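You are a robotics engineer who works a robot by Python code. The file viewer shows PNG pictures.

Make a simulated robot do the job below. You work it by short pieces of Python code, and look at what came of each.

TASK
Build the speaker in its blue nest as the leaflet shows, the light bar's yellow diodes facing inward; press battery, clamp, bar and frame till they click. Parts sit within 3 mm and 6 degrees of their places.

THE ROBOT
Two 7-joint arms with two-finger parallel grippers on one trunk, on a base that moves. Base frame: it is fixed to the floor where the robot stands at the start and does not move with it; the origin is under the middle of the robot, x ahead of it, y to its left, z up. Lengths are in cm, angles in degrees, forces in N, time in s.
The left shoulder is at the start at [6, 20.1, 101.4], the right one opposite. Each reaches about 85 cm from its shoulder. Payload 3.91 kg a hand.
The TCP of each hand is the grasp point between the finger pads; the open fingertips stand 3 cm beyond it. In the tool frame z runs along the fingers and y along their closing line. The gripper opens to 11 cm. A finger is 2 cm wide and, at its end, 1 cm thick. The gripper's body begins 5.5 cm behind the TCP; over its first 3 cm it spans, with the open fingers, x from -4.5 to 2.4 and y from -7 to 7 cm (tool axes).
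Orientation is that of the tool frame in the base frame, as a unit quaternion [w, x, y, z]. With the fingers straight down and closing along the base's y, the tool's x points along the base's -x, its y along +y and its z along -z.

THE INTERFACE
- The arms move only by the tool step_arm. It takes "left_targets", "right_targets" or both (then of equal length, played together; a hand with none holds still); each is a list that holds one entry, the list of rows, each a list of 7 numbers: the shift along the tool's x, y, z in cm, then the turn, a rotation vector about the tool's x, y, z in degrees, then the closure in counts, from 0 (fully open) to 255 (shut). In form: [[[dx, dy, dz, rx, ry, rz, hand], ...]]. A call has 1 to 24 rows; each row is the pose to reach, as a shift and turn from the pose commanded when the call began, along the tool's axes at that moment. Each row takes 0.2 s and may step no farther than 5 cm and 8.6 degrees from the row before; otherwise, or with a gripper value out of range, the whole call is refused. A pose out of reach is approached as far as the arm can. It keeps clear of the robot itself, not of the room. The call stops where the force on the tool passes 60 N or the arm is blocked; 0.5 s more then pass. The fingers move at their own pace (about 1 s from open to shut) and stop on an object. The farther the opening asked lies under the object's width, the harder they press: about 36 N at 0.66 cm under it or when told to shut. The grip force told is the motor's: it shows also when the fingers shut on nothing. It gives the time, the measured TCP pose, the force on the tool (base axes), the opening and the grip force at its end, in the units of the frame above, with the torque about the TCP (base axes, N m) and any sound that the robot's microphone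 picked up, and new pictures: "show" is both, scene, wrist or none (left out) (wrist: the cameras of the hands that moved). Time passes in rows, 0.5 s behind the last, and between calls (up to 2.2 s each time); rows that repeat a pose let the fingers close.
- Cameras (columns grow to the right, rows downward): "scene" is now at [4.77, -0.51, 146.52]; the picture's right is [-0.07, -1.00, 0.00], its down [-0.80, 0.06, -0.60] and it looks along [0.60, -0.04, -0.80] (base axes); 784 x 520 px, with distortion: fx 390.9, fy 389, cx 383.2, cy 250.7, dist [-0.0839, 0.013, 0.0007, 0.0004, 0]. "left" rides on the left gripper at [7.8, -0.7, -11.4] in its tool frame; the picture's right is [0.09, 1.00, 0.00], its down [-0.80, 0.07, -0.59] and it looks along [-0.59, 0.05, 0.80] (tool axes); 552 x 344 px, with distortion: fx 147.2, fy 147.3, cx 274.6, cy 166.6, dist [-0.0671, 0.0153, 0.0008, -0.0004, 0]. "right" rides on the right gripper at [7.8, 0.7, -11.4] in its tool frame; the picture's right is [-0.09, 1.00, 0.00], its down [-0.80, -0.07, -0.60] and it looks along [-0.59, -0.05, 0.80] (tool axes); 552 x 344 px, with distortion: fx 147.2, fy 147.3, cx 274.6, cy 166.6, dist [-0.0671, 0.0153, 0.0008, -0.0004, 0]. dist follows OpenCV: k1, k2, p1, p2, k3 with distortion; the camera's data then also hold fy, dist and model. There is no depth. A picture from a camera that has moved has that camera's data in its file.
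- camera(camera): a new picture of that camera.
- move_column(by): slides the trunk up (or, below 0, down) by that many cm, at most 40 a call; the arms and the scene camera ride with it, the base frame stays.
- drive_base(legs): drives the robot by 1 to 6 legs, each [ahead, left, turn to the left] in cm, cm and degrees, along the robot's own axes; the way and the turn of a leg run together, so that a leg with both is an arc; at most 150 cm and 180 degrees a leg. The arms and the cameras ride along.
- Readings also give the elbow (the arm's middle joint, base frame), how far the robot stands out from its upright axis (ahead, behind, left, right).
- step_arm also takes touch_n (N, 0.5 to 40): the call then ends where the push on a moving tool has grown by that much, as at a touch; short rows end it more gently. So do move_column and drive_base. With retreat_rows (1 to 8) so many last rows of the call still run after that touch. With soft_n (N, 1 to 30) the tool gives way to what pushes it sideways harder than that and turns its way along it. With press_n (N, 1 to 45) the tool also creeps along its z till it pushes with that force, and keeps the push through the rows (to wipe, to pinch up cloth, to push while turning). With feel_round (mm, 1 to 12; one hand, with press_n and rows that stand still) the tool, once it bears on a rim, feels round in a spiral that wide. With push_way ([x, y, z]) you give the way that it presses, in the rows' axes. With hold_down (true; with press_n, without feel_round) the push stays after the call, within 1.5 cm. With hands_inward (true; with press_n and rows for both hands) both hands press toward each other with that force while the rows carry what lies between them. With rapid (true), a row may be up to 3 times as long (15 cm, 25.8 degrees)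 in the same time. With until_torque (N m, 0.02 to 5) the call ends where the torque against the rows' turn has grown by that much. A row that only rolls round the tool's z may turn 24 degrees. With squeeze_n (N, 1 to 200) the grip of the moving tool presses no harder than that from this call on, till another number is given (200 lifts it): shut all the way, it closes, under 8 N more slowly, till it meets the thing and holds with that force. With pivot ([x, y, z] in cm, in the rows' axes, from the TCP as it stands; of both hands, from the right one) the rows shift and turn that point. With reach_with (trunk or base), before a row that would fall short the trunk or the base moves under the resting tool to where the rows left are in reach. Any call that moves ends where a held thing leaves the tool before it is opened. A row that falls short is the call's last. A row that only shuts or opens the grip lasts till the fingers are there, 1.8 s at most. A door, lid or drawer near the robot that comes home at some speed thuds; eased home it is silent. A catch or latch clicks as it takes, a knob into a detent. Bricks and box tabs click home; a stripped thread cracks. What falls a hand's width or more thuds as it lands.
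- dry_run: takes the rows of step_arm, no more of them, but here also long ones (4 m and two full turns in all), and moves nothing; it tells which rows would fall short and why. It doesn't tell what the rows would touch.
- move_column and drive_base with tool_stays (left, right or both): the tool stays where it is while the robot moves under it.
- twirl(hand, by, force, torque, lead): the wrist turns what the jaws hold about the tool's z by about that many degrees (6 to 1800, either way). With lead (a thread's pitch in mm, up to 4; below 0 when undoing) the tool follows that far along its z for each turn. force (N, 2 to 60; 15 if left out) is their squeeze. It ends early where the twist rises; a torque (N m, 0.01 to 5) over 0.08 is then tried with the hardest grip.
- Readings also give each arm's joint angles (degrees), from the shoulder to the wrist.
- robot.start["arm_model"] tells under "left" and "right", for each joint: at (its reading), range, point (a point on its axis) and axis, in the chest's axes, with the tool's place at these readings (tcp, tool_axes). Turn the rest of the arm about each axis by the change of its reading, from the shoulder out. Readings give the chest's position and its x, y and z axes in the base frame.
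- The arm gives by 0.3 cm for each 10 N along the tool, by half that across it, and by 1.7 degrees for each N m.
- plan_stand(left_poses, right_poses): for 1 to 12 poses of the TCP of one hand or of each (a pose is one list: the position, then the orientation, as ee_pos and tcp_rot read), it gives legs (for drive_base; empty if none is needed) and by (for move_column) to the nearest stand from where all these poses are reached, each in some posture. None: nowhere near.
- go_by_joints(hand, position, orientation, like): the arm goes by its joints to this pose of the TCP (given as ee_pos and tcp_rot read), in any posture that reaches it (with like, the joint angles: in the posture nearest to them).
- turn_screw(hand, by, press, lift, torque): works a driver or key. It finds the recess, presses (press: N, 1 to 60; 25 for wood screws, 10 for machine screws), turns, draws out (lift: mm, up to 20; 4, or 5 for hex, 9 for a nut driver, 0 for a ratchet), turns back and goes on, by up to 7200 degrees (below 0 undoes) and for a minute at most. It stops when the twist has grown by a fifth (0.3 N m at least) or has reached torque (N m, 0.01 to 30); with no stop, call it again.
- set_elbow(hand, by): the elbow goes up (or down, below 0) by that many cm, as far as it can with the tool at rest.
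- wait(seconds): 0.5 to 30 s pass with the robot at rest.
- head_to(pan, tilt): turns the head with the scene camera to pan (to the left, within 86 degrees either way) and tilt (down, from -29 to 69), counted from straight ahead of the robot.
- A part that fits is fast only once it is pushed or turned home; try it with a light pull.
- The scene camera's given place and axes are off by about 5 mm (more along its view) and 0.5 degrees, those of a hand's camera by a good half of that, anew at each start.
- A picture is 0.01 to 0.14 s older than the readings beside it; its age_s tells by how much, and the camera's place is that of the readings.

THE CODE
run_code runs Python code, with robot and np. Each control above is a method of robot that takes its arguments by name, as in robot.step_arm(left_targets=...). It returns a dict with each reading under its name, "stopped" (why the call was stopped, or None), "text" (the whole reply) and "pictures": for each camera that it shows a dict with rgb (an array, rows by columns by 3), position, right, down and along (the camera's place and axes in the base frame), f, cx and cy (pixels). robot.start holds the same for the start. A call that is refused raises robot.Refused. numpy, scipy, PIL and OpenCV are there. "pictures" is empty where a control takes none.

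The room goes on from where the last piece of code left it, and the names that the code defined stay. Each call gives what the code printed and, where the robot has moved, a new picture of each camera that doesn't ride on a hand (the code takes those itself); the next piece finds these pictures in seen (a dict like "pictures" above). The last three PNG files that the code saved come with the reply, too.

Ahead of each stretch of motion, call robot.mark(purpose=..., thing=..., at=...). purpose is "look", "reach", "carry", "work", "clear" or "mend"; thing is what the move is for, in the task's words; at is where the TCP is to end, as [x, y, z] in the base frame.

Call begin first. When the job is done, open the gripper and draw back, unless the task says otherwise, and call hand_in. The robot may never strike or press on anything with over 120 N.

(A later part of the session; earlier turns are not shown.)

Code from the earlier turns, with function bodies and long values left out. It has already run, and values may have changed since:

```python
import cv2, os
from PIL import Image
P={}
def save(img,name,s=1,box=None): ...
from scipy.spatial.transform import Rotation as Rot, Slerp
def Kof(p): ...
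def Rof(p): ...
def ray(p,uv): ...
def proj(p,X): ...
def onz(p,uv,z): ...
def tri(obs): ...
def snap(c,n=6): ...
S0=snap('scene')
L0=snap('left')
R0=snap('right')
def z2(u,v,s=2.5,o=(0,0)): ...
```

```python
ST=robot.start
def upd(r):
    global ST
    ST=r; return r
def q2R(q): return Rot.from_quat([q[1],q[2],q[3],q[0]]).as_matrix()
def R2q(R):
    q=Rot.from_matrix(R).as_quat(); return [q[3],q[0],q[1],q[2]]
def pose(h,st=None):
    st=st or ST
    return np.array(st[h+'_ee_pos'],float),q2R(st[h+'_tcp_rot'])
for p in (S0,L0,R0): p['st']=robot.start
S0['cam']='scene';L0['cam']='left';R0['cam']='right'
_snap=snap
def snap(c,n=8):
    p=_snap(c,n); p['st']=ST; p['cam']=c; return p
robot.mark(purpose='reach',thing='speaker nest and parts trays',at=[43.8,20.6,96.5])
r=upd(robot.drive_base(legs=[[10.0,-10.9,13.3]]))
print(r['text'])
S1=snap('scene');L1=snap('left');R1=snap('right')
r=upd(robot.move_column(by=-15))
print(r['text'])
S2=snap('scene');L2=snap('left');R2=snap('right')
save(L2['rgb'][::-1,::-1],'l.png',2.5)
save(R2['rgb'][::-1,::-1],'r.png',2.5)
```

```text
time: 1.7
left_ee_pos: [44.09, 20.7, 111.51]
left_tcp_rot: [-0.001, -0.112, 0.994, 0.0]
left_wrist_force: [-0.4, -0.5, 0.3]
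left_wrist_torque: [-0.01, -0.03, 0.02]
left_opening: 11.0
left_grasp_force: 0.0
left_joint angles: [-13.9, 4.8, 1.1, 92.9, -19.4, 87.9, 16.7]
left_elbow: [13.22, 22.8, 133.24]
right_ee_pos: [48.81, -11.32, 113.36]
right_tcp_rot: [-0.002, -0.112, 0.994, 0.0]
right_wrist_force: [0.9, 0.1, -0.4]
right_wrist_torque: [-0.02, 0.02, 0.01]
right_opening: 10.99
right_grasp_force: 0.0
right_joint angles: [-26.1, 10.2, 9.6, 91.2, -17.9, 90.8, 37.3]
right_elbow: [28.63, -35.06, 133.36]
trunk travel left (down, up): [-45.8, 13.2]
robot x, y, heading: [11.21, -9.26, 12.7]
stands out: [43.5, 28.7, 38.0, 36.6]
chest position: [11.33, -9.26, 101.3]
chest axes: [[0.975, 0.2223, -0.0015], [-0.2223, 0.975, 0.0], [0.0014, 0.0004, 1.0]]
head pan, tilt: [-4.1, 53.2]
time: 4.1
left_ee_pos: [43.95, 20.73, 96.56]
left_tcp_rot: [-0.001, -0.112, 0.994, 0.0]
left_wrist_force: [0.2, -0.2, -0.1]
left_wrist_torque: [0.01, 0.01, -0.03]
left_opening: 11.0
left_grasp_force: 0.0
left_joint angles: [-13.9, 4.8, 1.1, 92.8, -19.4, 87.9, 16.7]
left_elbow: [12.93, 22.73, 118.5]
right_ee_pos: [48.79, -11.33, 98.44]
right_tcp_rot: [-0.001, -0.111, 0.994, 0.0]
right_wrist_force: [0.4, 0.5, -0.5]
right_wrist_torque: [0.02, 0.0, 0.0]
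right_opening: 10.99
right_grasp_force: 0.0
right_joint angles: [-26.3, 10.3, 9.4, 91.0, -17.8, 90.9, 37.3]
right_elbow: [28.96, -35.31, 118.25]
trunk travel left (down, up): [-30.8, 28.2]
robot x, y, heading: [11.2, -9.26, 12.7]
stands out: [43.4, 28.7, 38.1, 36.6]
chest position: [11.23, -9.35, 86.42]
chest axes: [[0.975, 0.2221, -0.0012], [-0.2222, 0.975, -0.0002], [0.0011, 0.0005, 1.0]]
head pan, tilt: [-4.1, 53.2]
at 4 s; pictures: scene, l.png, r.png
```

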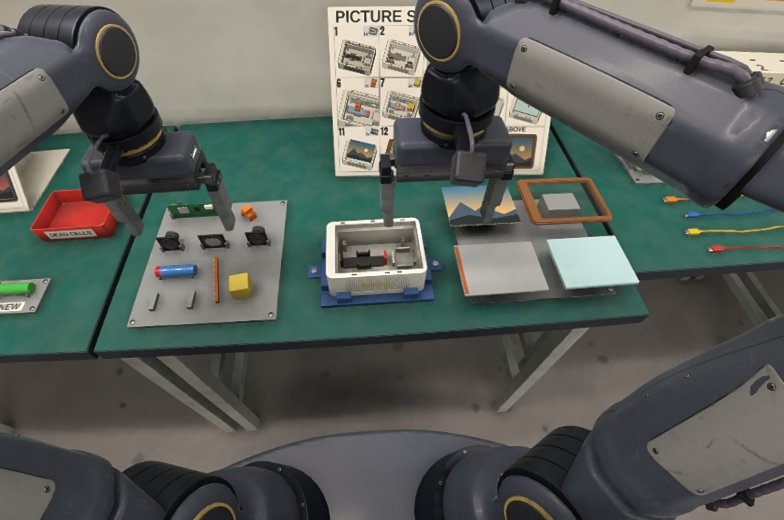

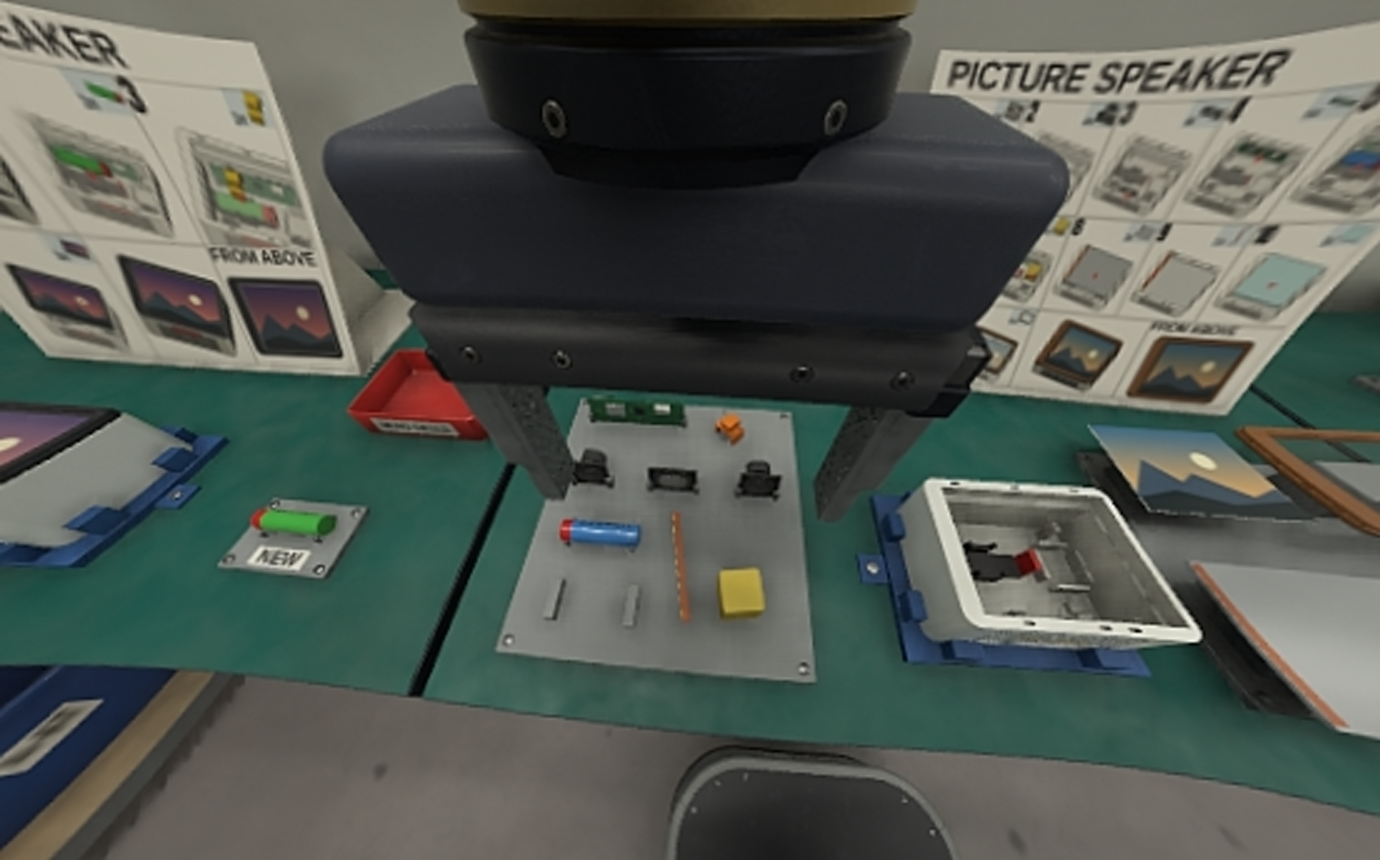

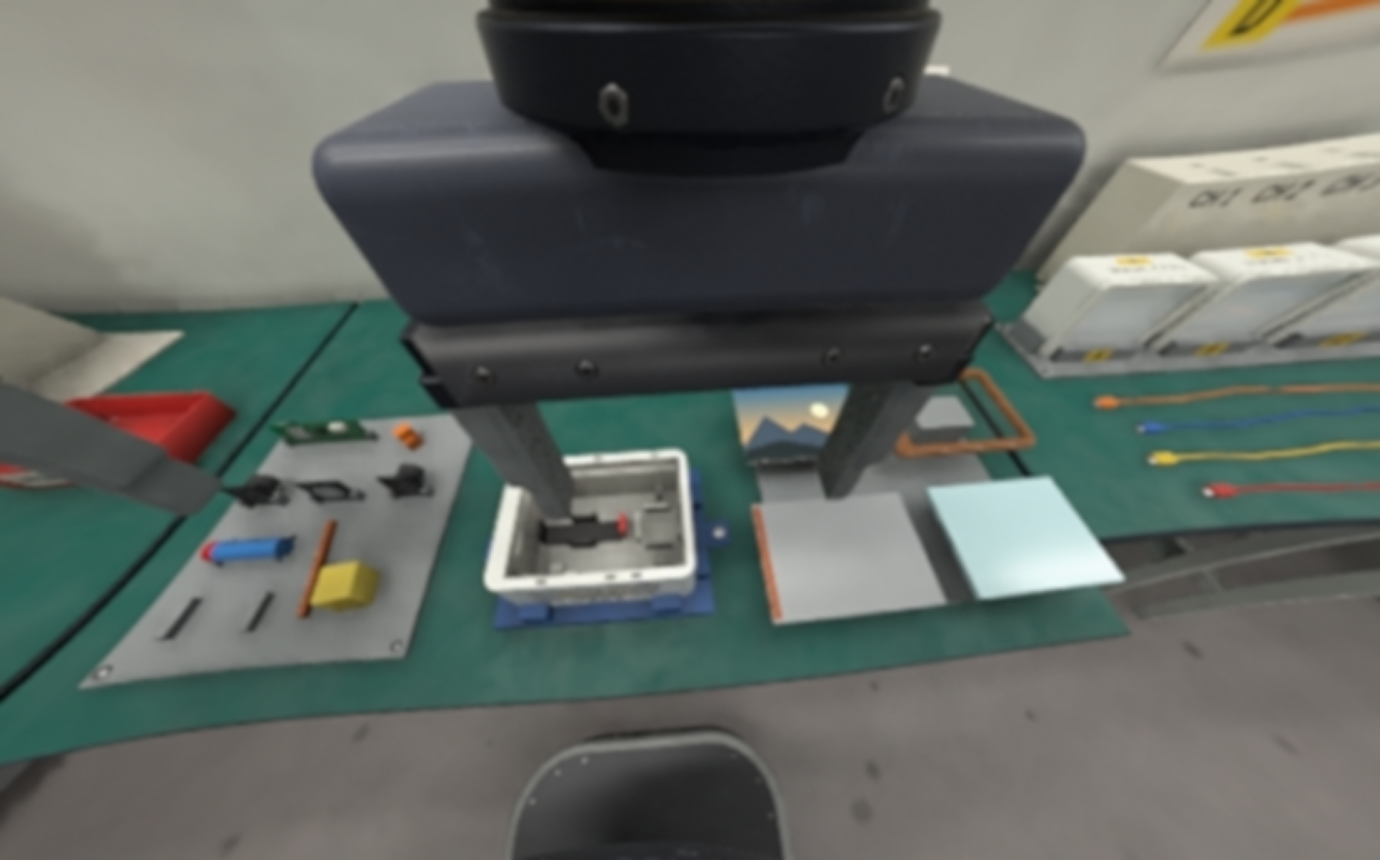

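```python
TH=13.0; O=np.array([52.5,-2.0,0.])
def Rz(a): return Rot.from_euler('z',a,degrees=True).as_matrix()
def Rx(a): return Rot.from_euler('x',a,degrees=True).as_matrix()
def Ry(a): return Rot.from_euler('y',a,degrees=True).as_matrix()
def W2B(w): return np.array(w,float)@Rz(TH).T+O
def B2W(b): return (np.array(b,float)-O)@Rz(TH)
DOWN=np.diag([-1.,1,-1])
def RW(yaw=0,pre=np.eye(3)): return Rz(TH)@pre@Rz(yaw)@DOWN
GR={'left':0,'right':0}
def cnt(w): return float(np.clip(255*(1-w/11.0),0,255))
from scipy.ndimage import gaussian_filter1d
def plan(h,wps,v=3.5,w=7.5,n=None,sm=0.06,ease=True,start=None):
    """wps: list of (pos base, R base, grip counts or None); returns list of absolute rows"""
    p0,R0_=start if start is not None else pose(h)
    ps=[p0]+[np.array(a[0],float) for a in wps]; Rs=[R0_]+[a[1] for a in wps]
    gs=[GR[h]]
    for a in wps: gs.append(a[2] if len(a)>2 and a[2] is not None else gs[-1])
    d=[max(np.linalg.norm(ps[i+1]-ps[i])/v,np.degrees(Rot.from_matrix(Rs[i].T@Rs[i+1]).magnitude())/w,1e-3) for i in range(len(wps))]
    T=np.r_[0,np.cumsum(d)]; tot=T[-1]; T=T/tot
    if n is None: n=int(min(24,max(2,np.ceil(tot+(1.5 if ease else 0)))))
    s=np.linspace(0,1,401)
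    Pp=np.array([np.interp(s,T,[p[k] for p in ps]) for k in range(3)]).T
    if len(wps)>1 and sm>0:
        ext=np.r_[2*Pp[0]-Pp[:0:-1],Pp,2*Pp[-1]-Pp[-2::-1]]
        Pp=gaussian_filter1d(ext,400*min(sm,0.45/tot),axis=0)[400:801]
    wt=np.ones(n)
    if ease and n>=3:
        wt[0]=wt[-1]=0.45
        if n>=6: wt[1]=wt[-2]=0.85
    t=np.clip(np.cumsum(wt)/wt.sum(),0,1)
    sl=Slerp(T,Rot.from_matrix(Rs))
    return [(np.array([np.interp(x,s,Pp[:,k]) for k in range(3)]),sl(min(x,T[-1])).as_matrix(),float(np.interp(x,T,gs))) for x in t]
def torows(h,ab,start=None):
    p0,R0_=start if start is not None else pose(h)
    rows=[];prev=np.zeros(3)
    for p,R,g in ab:
        rv=Rot.from_matrix(R0_.T@R).as_rotvec(degrees=True)
        if np.linalg.norm(rv-prev)>180: rv=rv-360*rv/np.linalg.norm(rv)
        prev=rv
        rows.append([*map(float,R0_.T@(p-p0)),*map(float,rv),float(round(g))])
    return rows
def rep(h,r=None):
    r=r or ST
    p,R=pose(h,r); e=Rot.from_matrix(Rz(TH).T@R@DOWN).as_euler('zyx',degrees=True)
    snd=[l for l in r['text'].split('\n') if not l.startswith(('left_','right_','time','trunk t','robot x','stands','chest','head'))]
    print(h,'t',r['time'],'W',B2W(p).round(2),'yaw,ry,rx',e.round(1),'F',(np.array(r[h+'_wrist_force'])@Rz(TH)).round(1),'T',(np.array(r[h+'_wrist_torque'])@Rz(TH)).round(2),'open',r[h+'_opening'],'gf',r[h+'_grasp_force'],'stop',r['stopped'],snd)
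def go(h,wps,v=3.5,w=7.5,n=None,sm=0.06,ease=True,hold=0,dry=False,**kw):
    ab=plan(h,wps,v,w,n,sm,ease); rows=torows(h,ab); rows+= [rows[-1]]*hold
    if dry:
        print(robot.dry_run(**{h+'_targets':[rows]})['text']); return ab
    r=upd(robot.step_arm(**{h+'_targets':[rows]},**kw)); GR[h]=rows[-1][6]
    rep(h); return r
t=W2B([-6,-36,97])
go('right',[(t,RW(0))],dry=True)
robot.mark(purpose='clear',thing='leaflet and nest',at=t.tolist())
go('right',[(t,RW(0))])
print(t,ST['text'])
S3=snap('scene');R3=snap('right')
save(S3['rgb'],'a.png',7,(322,0,560,182))
save(R3['rgb'][::-1,::-1],'r.png',2.5)
```

```text
every row is in reach
right t 6.6 W [ -5.86 -35.99  96.9 ] yaw,ry,rx [-0.1  0.2  0.1] F [ 0.  -0.3 -0.8] T [-0.03  0.04  0.02] open 10.99 gf 0.1 stop None ["right joints allow a turn about the tool's z of: [180.0, -160.0]"]
[ 54.752 -38.427  97.   ] time: 6.6
left_ee_pos: [43.97, 20.7, 96.51]
left_tcp_rot: [-0.001, -0.112, 0.994, 0.0]
left_wrist_force: [0.2, -0.6, -0.1]
left_wrist_torque: [0.01, -0.02, -0.01]
left_opening: 11.0
left_grasp_force: 0.1
left_joint angles: [-13.9, 4.9, 1.1, 92.8, -19.4, 87.8, 16.7]
left_elbow: [12.93, 22.73, 118.5]
right_ee_pos: [54.89, -38.39, 96.9]
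right_tcp_rot: [-0.002, -0.112, 0.994, 0.001]
right_wrist_force: [0.1, -0.3, -0.8]
right_wrist_torque: [-0.04, 0.03, 0.02]
right_opening: 10.99
right_grasp_force: 0.1
right_joint angles: [-1.3, -0.8, -12.7, 88.0, -19.8, 88.9, -11.7]
right_elbow: [23.57, -39.05, 118.34]
right joints allow a turn about the tool's z of: [180.0, -160.0]
trunk travel left (down, up): [-30.8, 28.2]
robot x, y, heading: [11.2, -9.26, 12.7]
stands out: [43.4, 28.7, 38.0, 45.1]
chest position: [11.23, -9.39, 86.41]
chest axes: [[0.975, 0.2222, -0.0011], [-0.2222, 0.975, 0.0003], [0.0012, 0.0, 1.0]]
head pan, tilt: [-4.1, 53.2]
at 7 s; pictures: scene, a.png, r.png
```

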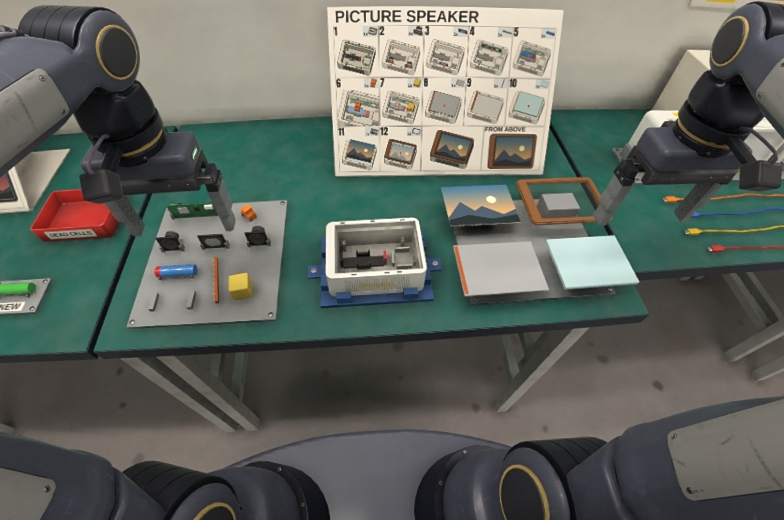

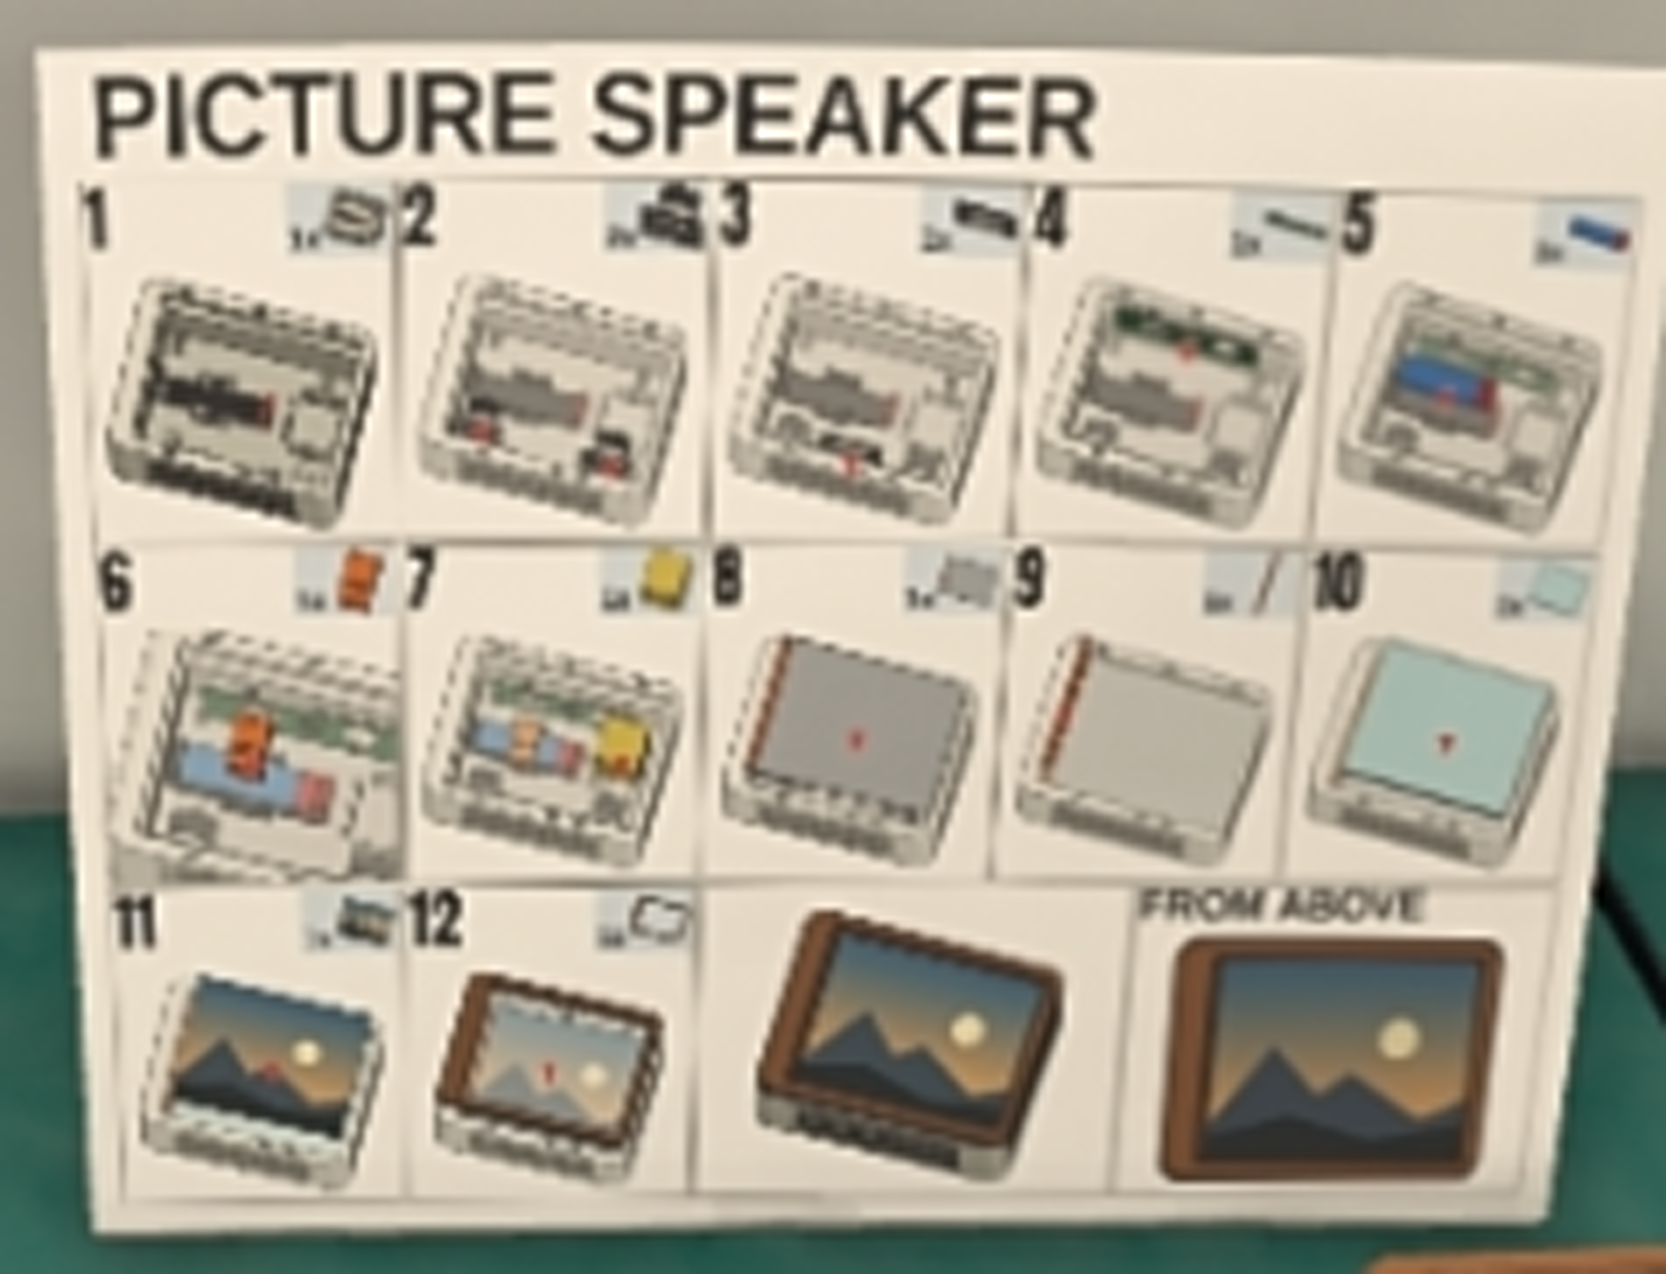

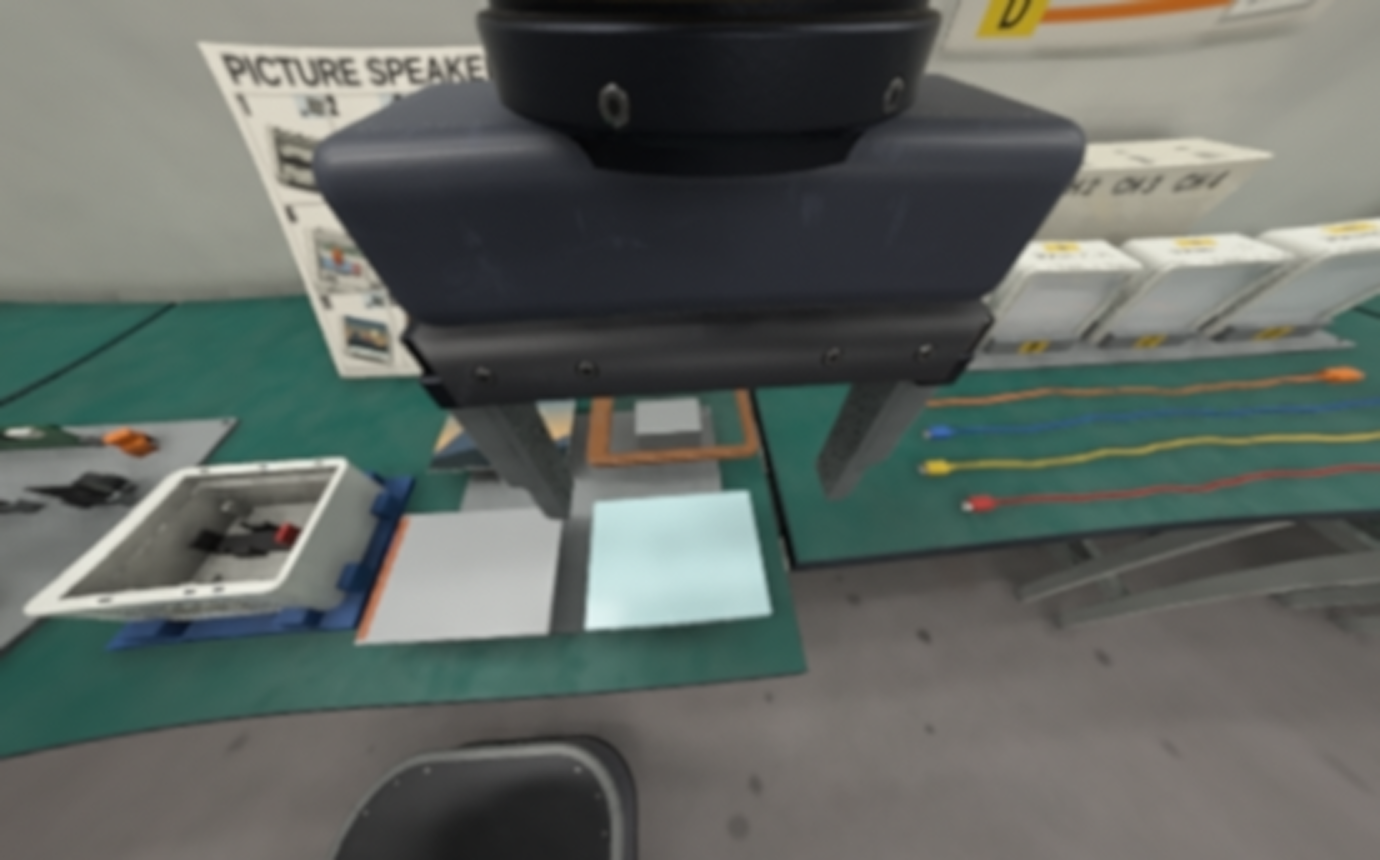

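```python
save(S3['rgb'],'a.png',10,(135,190,285,320))
save(S3['rgb'],'b.png',11,(305,208,445,312))
save(L2['rgb'][::-1,::-1],'c.png',12,(205,150,330,260))
```

```text
at 7 s; pictures: a.png, b.png, c.png
```

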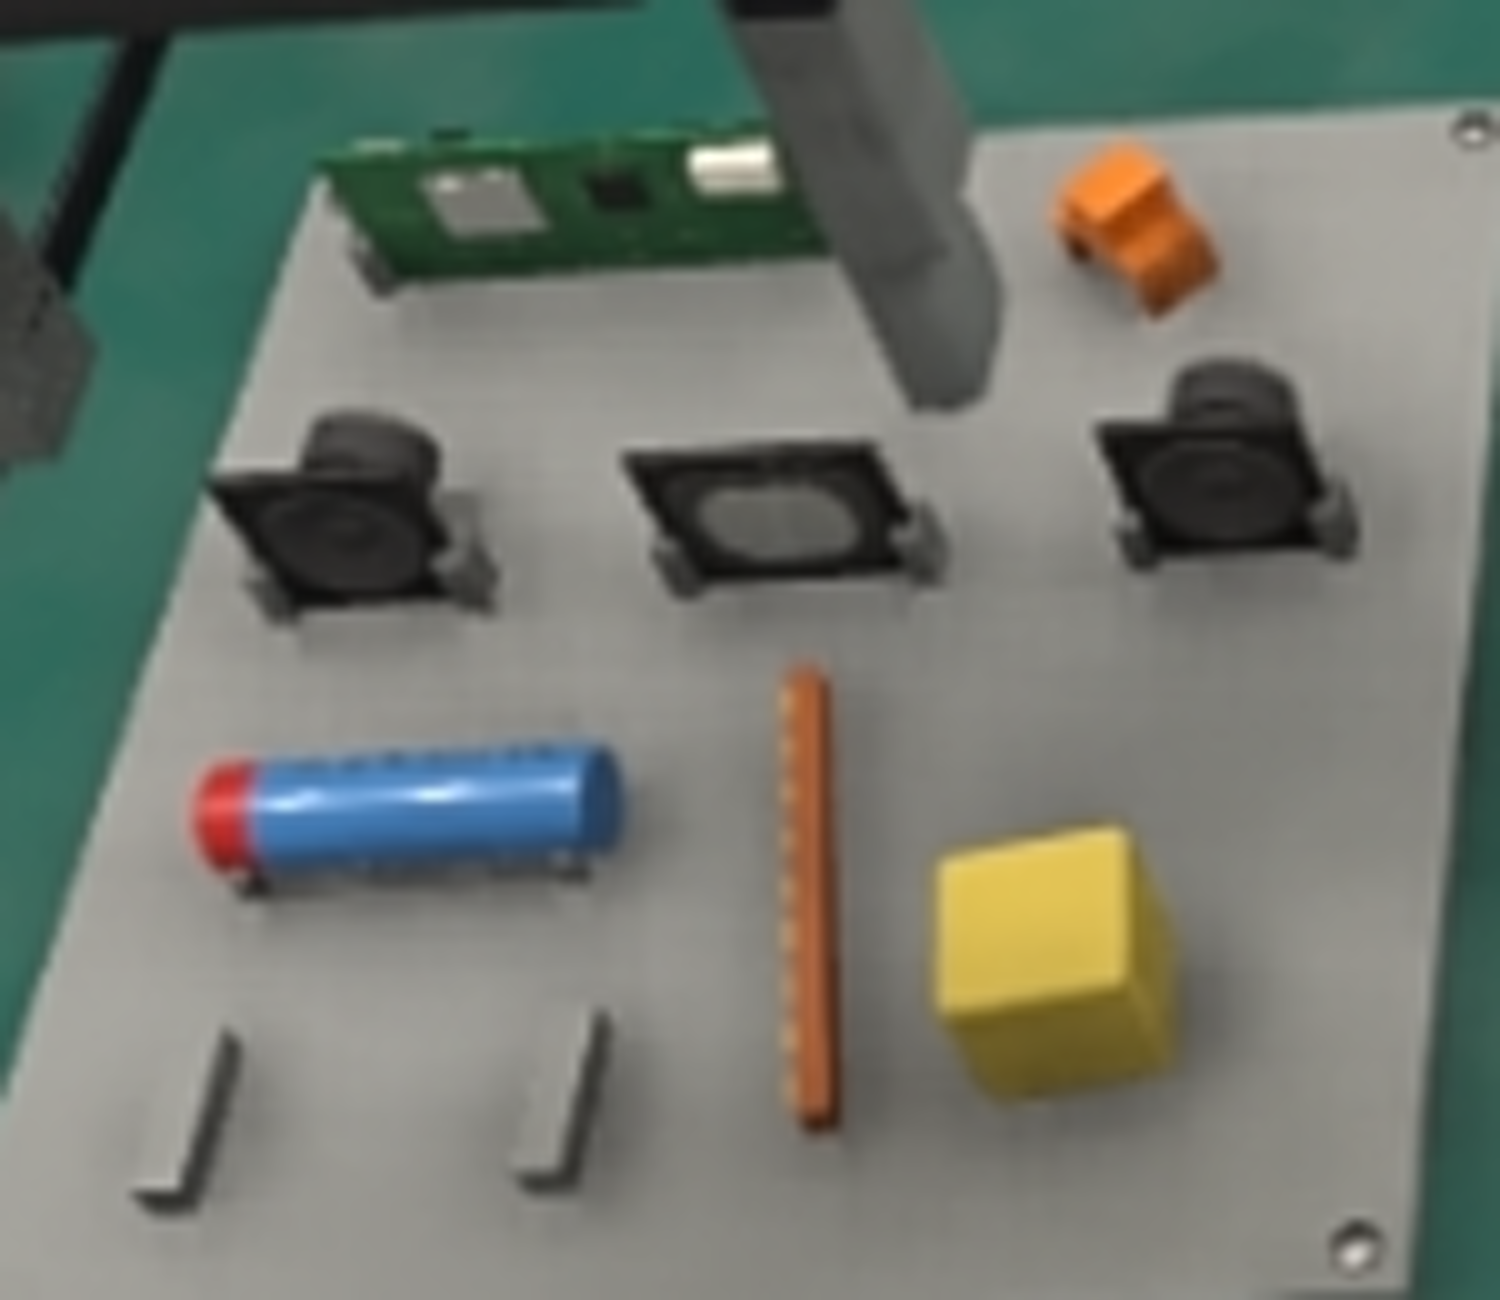

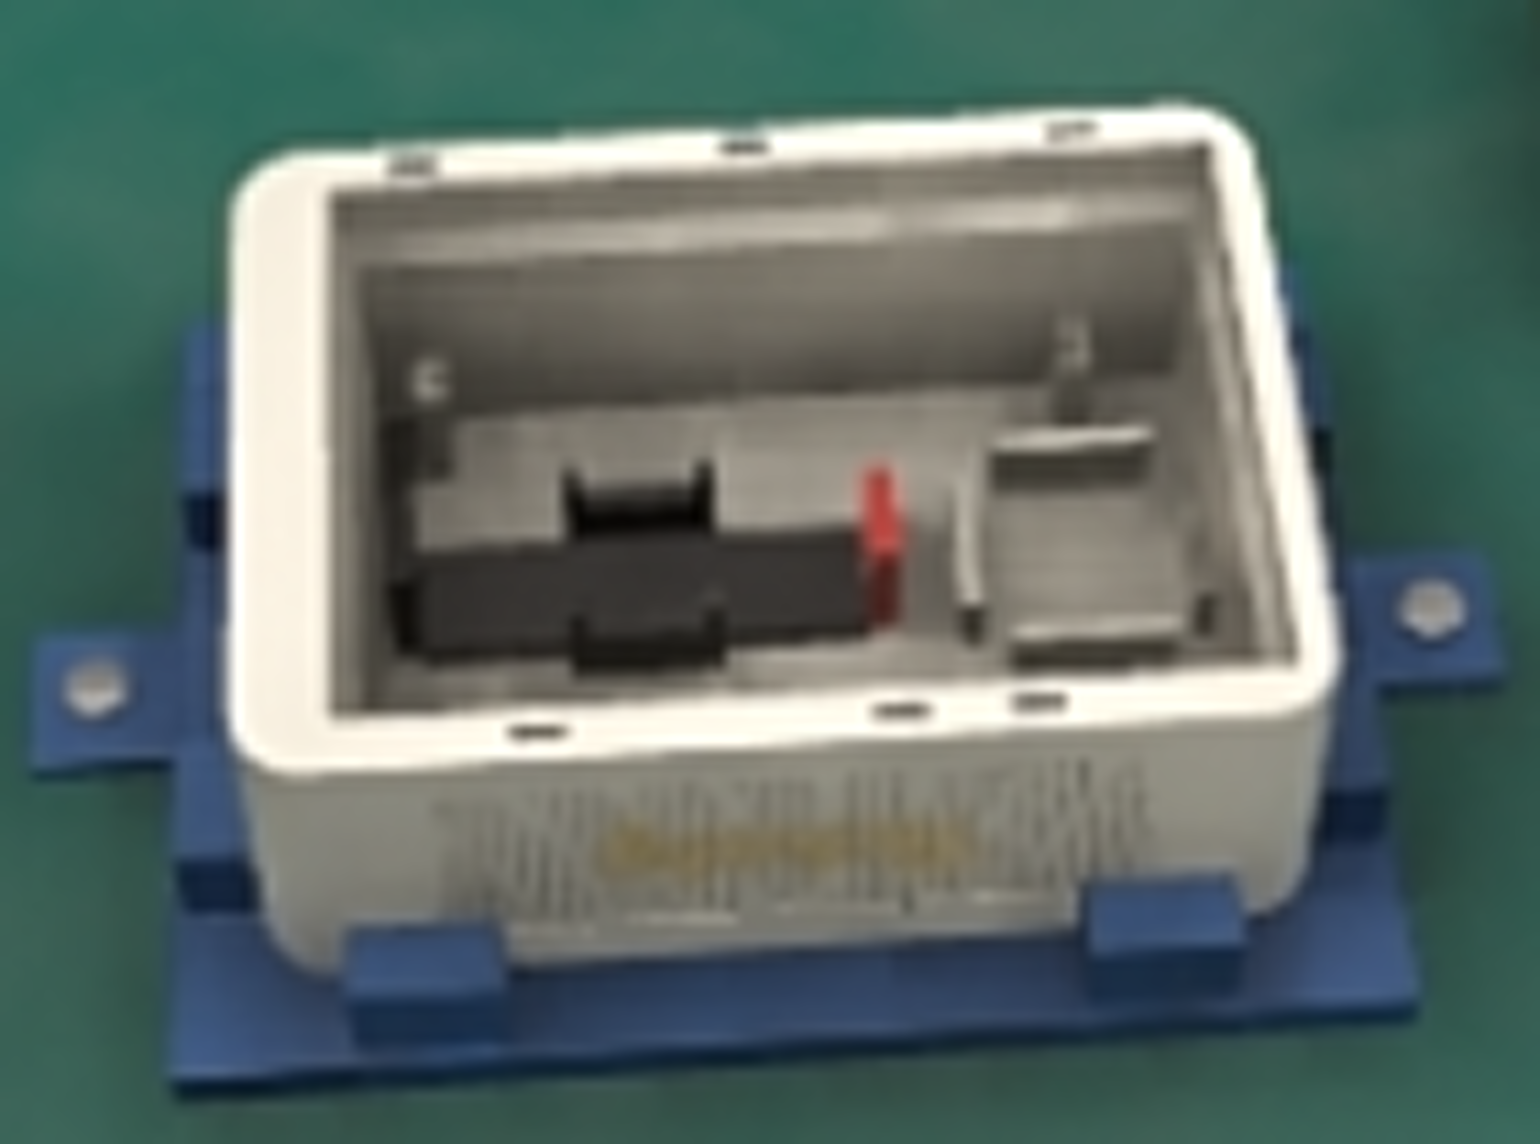

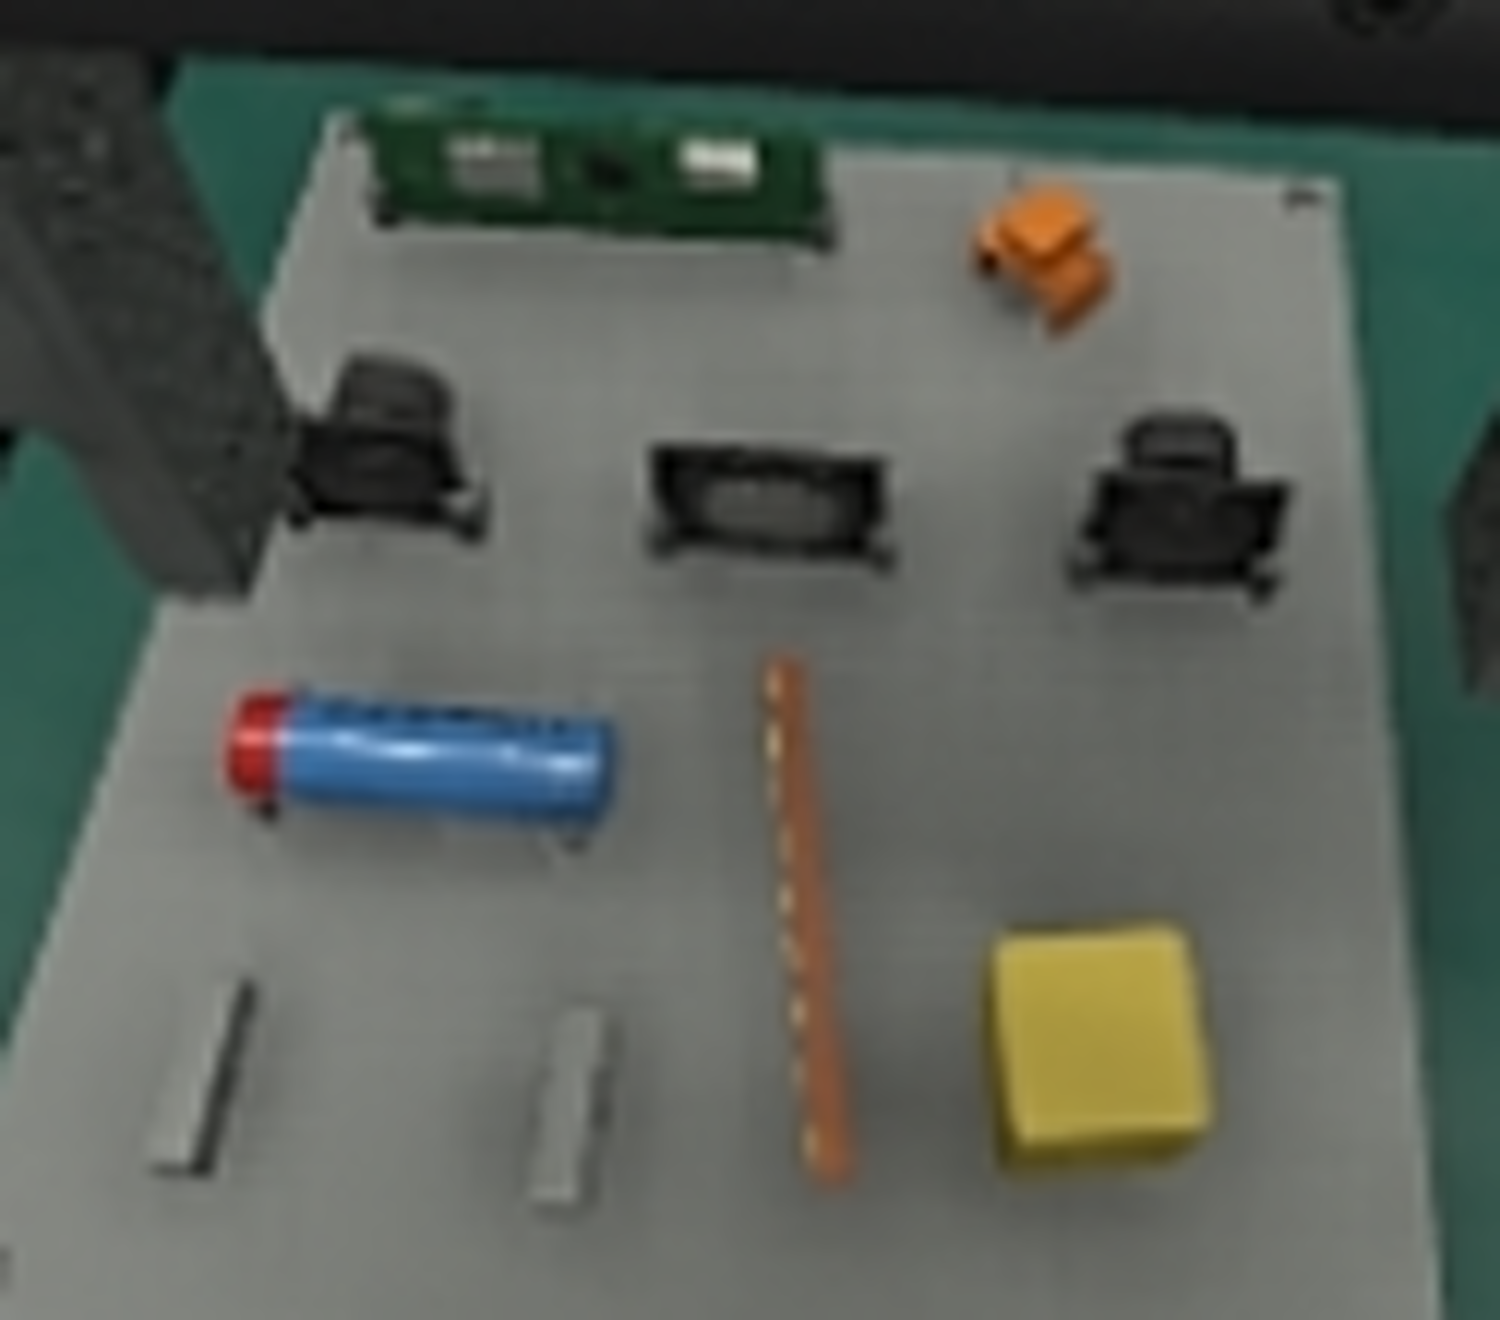

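```python
def ortho(p,z,ur,vr,s=40,grid=1.0,gain=1.0,gamma=1.0,plane='z',lines=True):
    """top view: right = -v, up = +u.  plane 'u': right=-v, up=z at u=z-arg; plane 'v': right=-u(vr), up=z"""
    H=int(round((ur[1]-ur[0])*s));Wd=int(round((vr[1]-vr[0])*s))
    uu,vv=np.meshgrid(ur[1]-np.arange(H)/s,vr[1]-np.arange(Wd)/s,indexing='ij')
    zz=np.full(uu.size,z)
    Wp={'z':np.c_[uu.ravel(),vv.ravel(),zz],'u':np.c_[zz,vv.ravel(),uu.ravel()],'v':np.c_[vv.ravel(),zz,uu.ravel()]}[plane]
    m=proj(p,W2B(Wp)).astype(np.float32).reshape(H,Wd,2)
    im=cv2.remap(p['rgb'],m[...,0],m[...,1],cv2.INTER_CUBIC)
    if gain!=1 or gamma!=1: im=np.clip(255*(np.clip(im/255.*gain,0,1))**gamma,0,255).astype(np.uint8)
    if grid:
        ov=im.copy()
        for u in np.arange(np.ceil(ur[0]/grid)*grid,ur[1]+1e-6,grid):
            y=int(round((ur[1]-u)*s)); cv2.line(ov,(0,y),(Wd if lines else 12,y),(0,255,255),1)
        for v in np.arange(np.ceil(vr[0]/grid)*grid,vr[1]+1e-6,grid):
            x=int(round((vr[1]-v)*s)); cv2.line(ov,(x,0),(x,H if lines else 12),(0,255,255),1)
        im=cv2.addWeighted(im,0.7,ov,0.3,0)
        for u in np.arange(np.ceil(ur[0]/grid)*grid,ur[1]+1e-6,grid):
            y=int(round((ur[1]-u)*s)); cv2.putText(im,'%g'%round(u,2),(2,y-2),0,0.42,(255,0,255),1,cv2.LINE_AA)
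        for v in np.arange(np.ceil(vr[0]/grid)*grid,vr[1]+1e-6,grid):
            x=int(round((vr[1]-v)*s)); cv2.putText(im,'%g'%round(v,2),(x+2,12),0,0.42,(255,0,255),1,cv2.LINE_AA)
    return im
def tile(ims,nc):
    h=max(i.shape[0] for i in ims)+4;w=max(i.shape[1] for i in ims)+4
    nr=(len(ims)+nc-1)//nc
    o=np.full((nr*h,nc*w,3),255,np.uint8)
    for k,i in enumerate(ims): o[(k//nc)*h:(k//nc)*h+i.shape[0],(k%nc)*w:(k%nc)*w+i.shape[1]]=i
    return o
def fl(u,v,s=2.5,o=(0,0)): 
    a=z2(u,v,s,o); return np.array([551-a[0],343-a[1]])
init={
 'tFL':[(S3,(133.5,321.5)),(L2,fl(508,640))],
 'tFR':[(S3,z2(1356,1247,10,(135,190))),(L2,fl(803,669)),(R2,fl(396,647))],
 'tBR':[(S3,z2(1474,130,10,(135,190))),(L2,fl(784,415)),(S0,z2(922,147,8,(170,210)))],
 'nL':[(S3,z2(96,688,11,(305,208))),(L2,fl(873,568))],
 'nR':[(S3,z2(1432,608,11,(305,208))),(R2,fl(719,532))],
 'sF1':[(S3,z2(538,732,11,(305,208))),(L2,fl(1017,627)),(R2,fl(542,581)),(R3,fl(105,599))],
 'sF2':[(S3,z2(902,711,11,(305,208))),(L2,fl(1105,629)),(R2,fl(610,577)),(R3,fl(189,592))],
 'sF3':[(S3,z2(1039,702,11,(305,208))),(L2,fl(1135,629)),(R2,fl(636,575)),(R3,fl(218,589))],
 'sB1':[(S3,z2(413,166,11,(305,208))),(L2,fl(958,484))],
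 'sB2':[(S3,z2(745,147,11,(305,208))),(L2,fl(1018,486)),(R2,fl(599,458))],
 'sB3':[(S3,z2(1071,129,11,(305,208))),(L2,fl(1073,488)),(R2,fl(655,455)),(R3,fl(322,464))],
 'sun':[(S3,(491.5,196.5)),(L2,fl(1204,461)),(R2,fl(820,410)),(S0,z2(395,309,8,(400,160)))],
}
for k,o in init.items():
    X,e=tri(o); print(k,B2W(X),e)
```

```text
tFL [-8.755 37.182 79.071] [[2.6, -0.6], [2.2, -0.6]]
tFR [-8.366 16.064 78.055] [[4.4, -0.1], [1.8, 0.8], [2.7, -0.9]]
tBR [13.352 16.395 80.245] [[-1.0, -0.3], [0.4, 0.5], [1.5, 0.5]]
nL [-1.369 10.086 79.385] [[0.3, -0.6], [0.3, -0.5]]
nR [ -0.09  -10.606  77.014] [[3.3, 0.7], [2.4, 0.6]]
sF1 [-5.454  3.114 83.272] [[2.8, 0.6], [0.4, 2.8], [3.1, -0.5], [-0.8, -1.5]]
sF2 [-5.581 -1.924 83.625] [[3.9, -0.2], [2.1, 1.2], [2.3, -0.1], [1.1, -1.0]]
sF3 [-5.551 -3.762 83.659] [[3.9, -0.4], [2.1, 0.6], [2.3, 0.2], [1.0, -0.9]]
sB1 [ 3.483  4.959 84.916] [[0.0, -0.1], [0.0, -0.1]]
sB2 [ 4.381 -0.528 83.861] [[4.3, -0.2], [1.2, 0.2], [2.7, -0.3]]
sB3 [ 4.722 -5.407 83.405] [[4.4, 0.0], [1.8, -0.1], [1.9, 0.3], [0.9, -0.0]]
sun [  9.651 -21.427  82.161] [[1.4, 1.8], [-1.1, 0.9], [3.8, 0.5], [2.6, -0.3]]
at 7 s; pictures: none, as the robot has not moved
```

```python
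CAMT={'left':np.array([7.8,-0.7,-11.4]),'right':np.array([7.8,0.7,-11.4])}
Rl=RW(0,Ry(-30))
print(B2W(O+Rl[:,2]))
t=W2B([-1.5,4.5,94.5])-Rl@CAMT['left']
print(B2W(t))
go('left',[(t,Rl)],dry=True)
robot.mark(purpose='look',thing='slots in the speaker housing',at=t.tolist())
go('left',[(t,Rl)],v=3)
L4=snap('left',12);S4=snap('scene')
save(L4['rgb'][::-1,::-1],'l.png',2.5)
save(L4['rgb'][::-1,::-1],'m.png',6,(200,90,470,290))
```

```text
[ 0.5    0.    -0.866]
[10.955  5.2   88.527]
every row is in reach
left t 9.8 W [10.86  5.4  88.63] yaw,ry,rx [  0.1 -30.   -0. ] F [-0.7 -0.9 -0.1] T [ 0.02 -0.03  0.01] open 11.0 gf 0.1 stop None ["left joints allow a turn about the tool's z of: [240.0, -190.0]"]
at 10 s; pictures: scene, l.png, m.png
```

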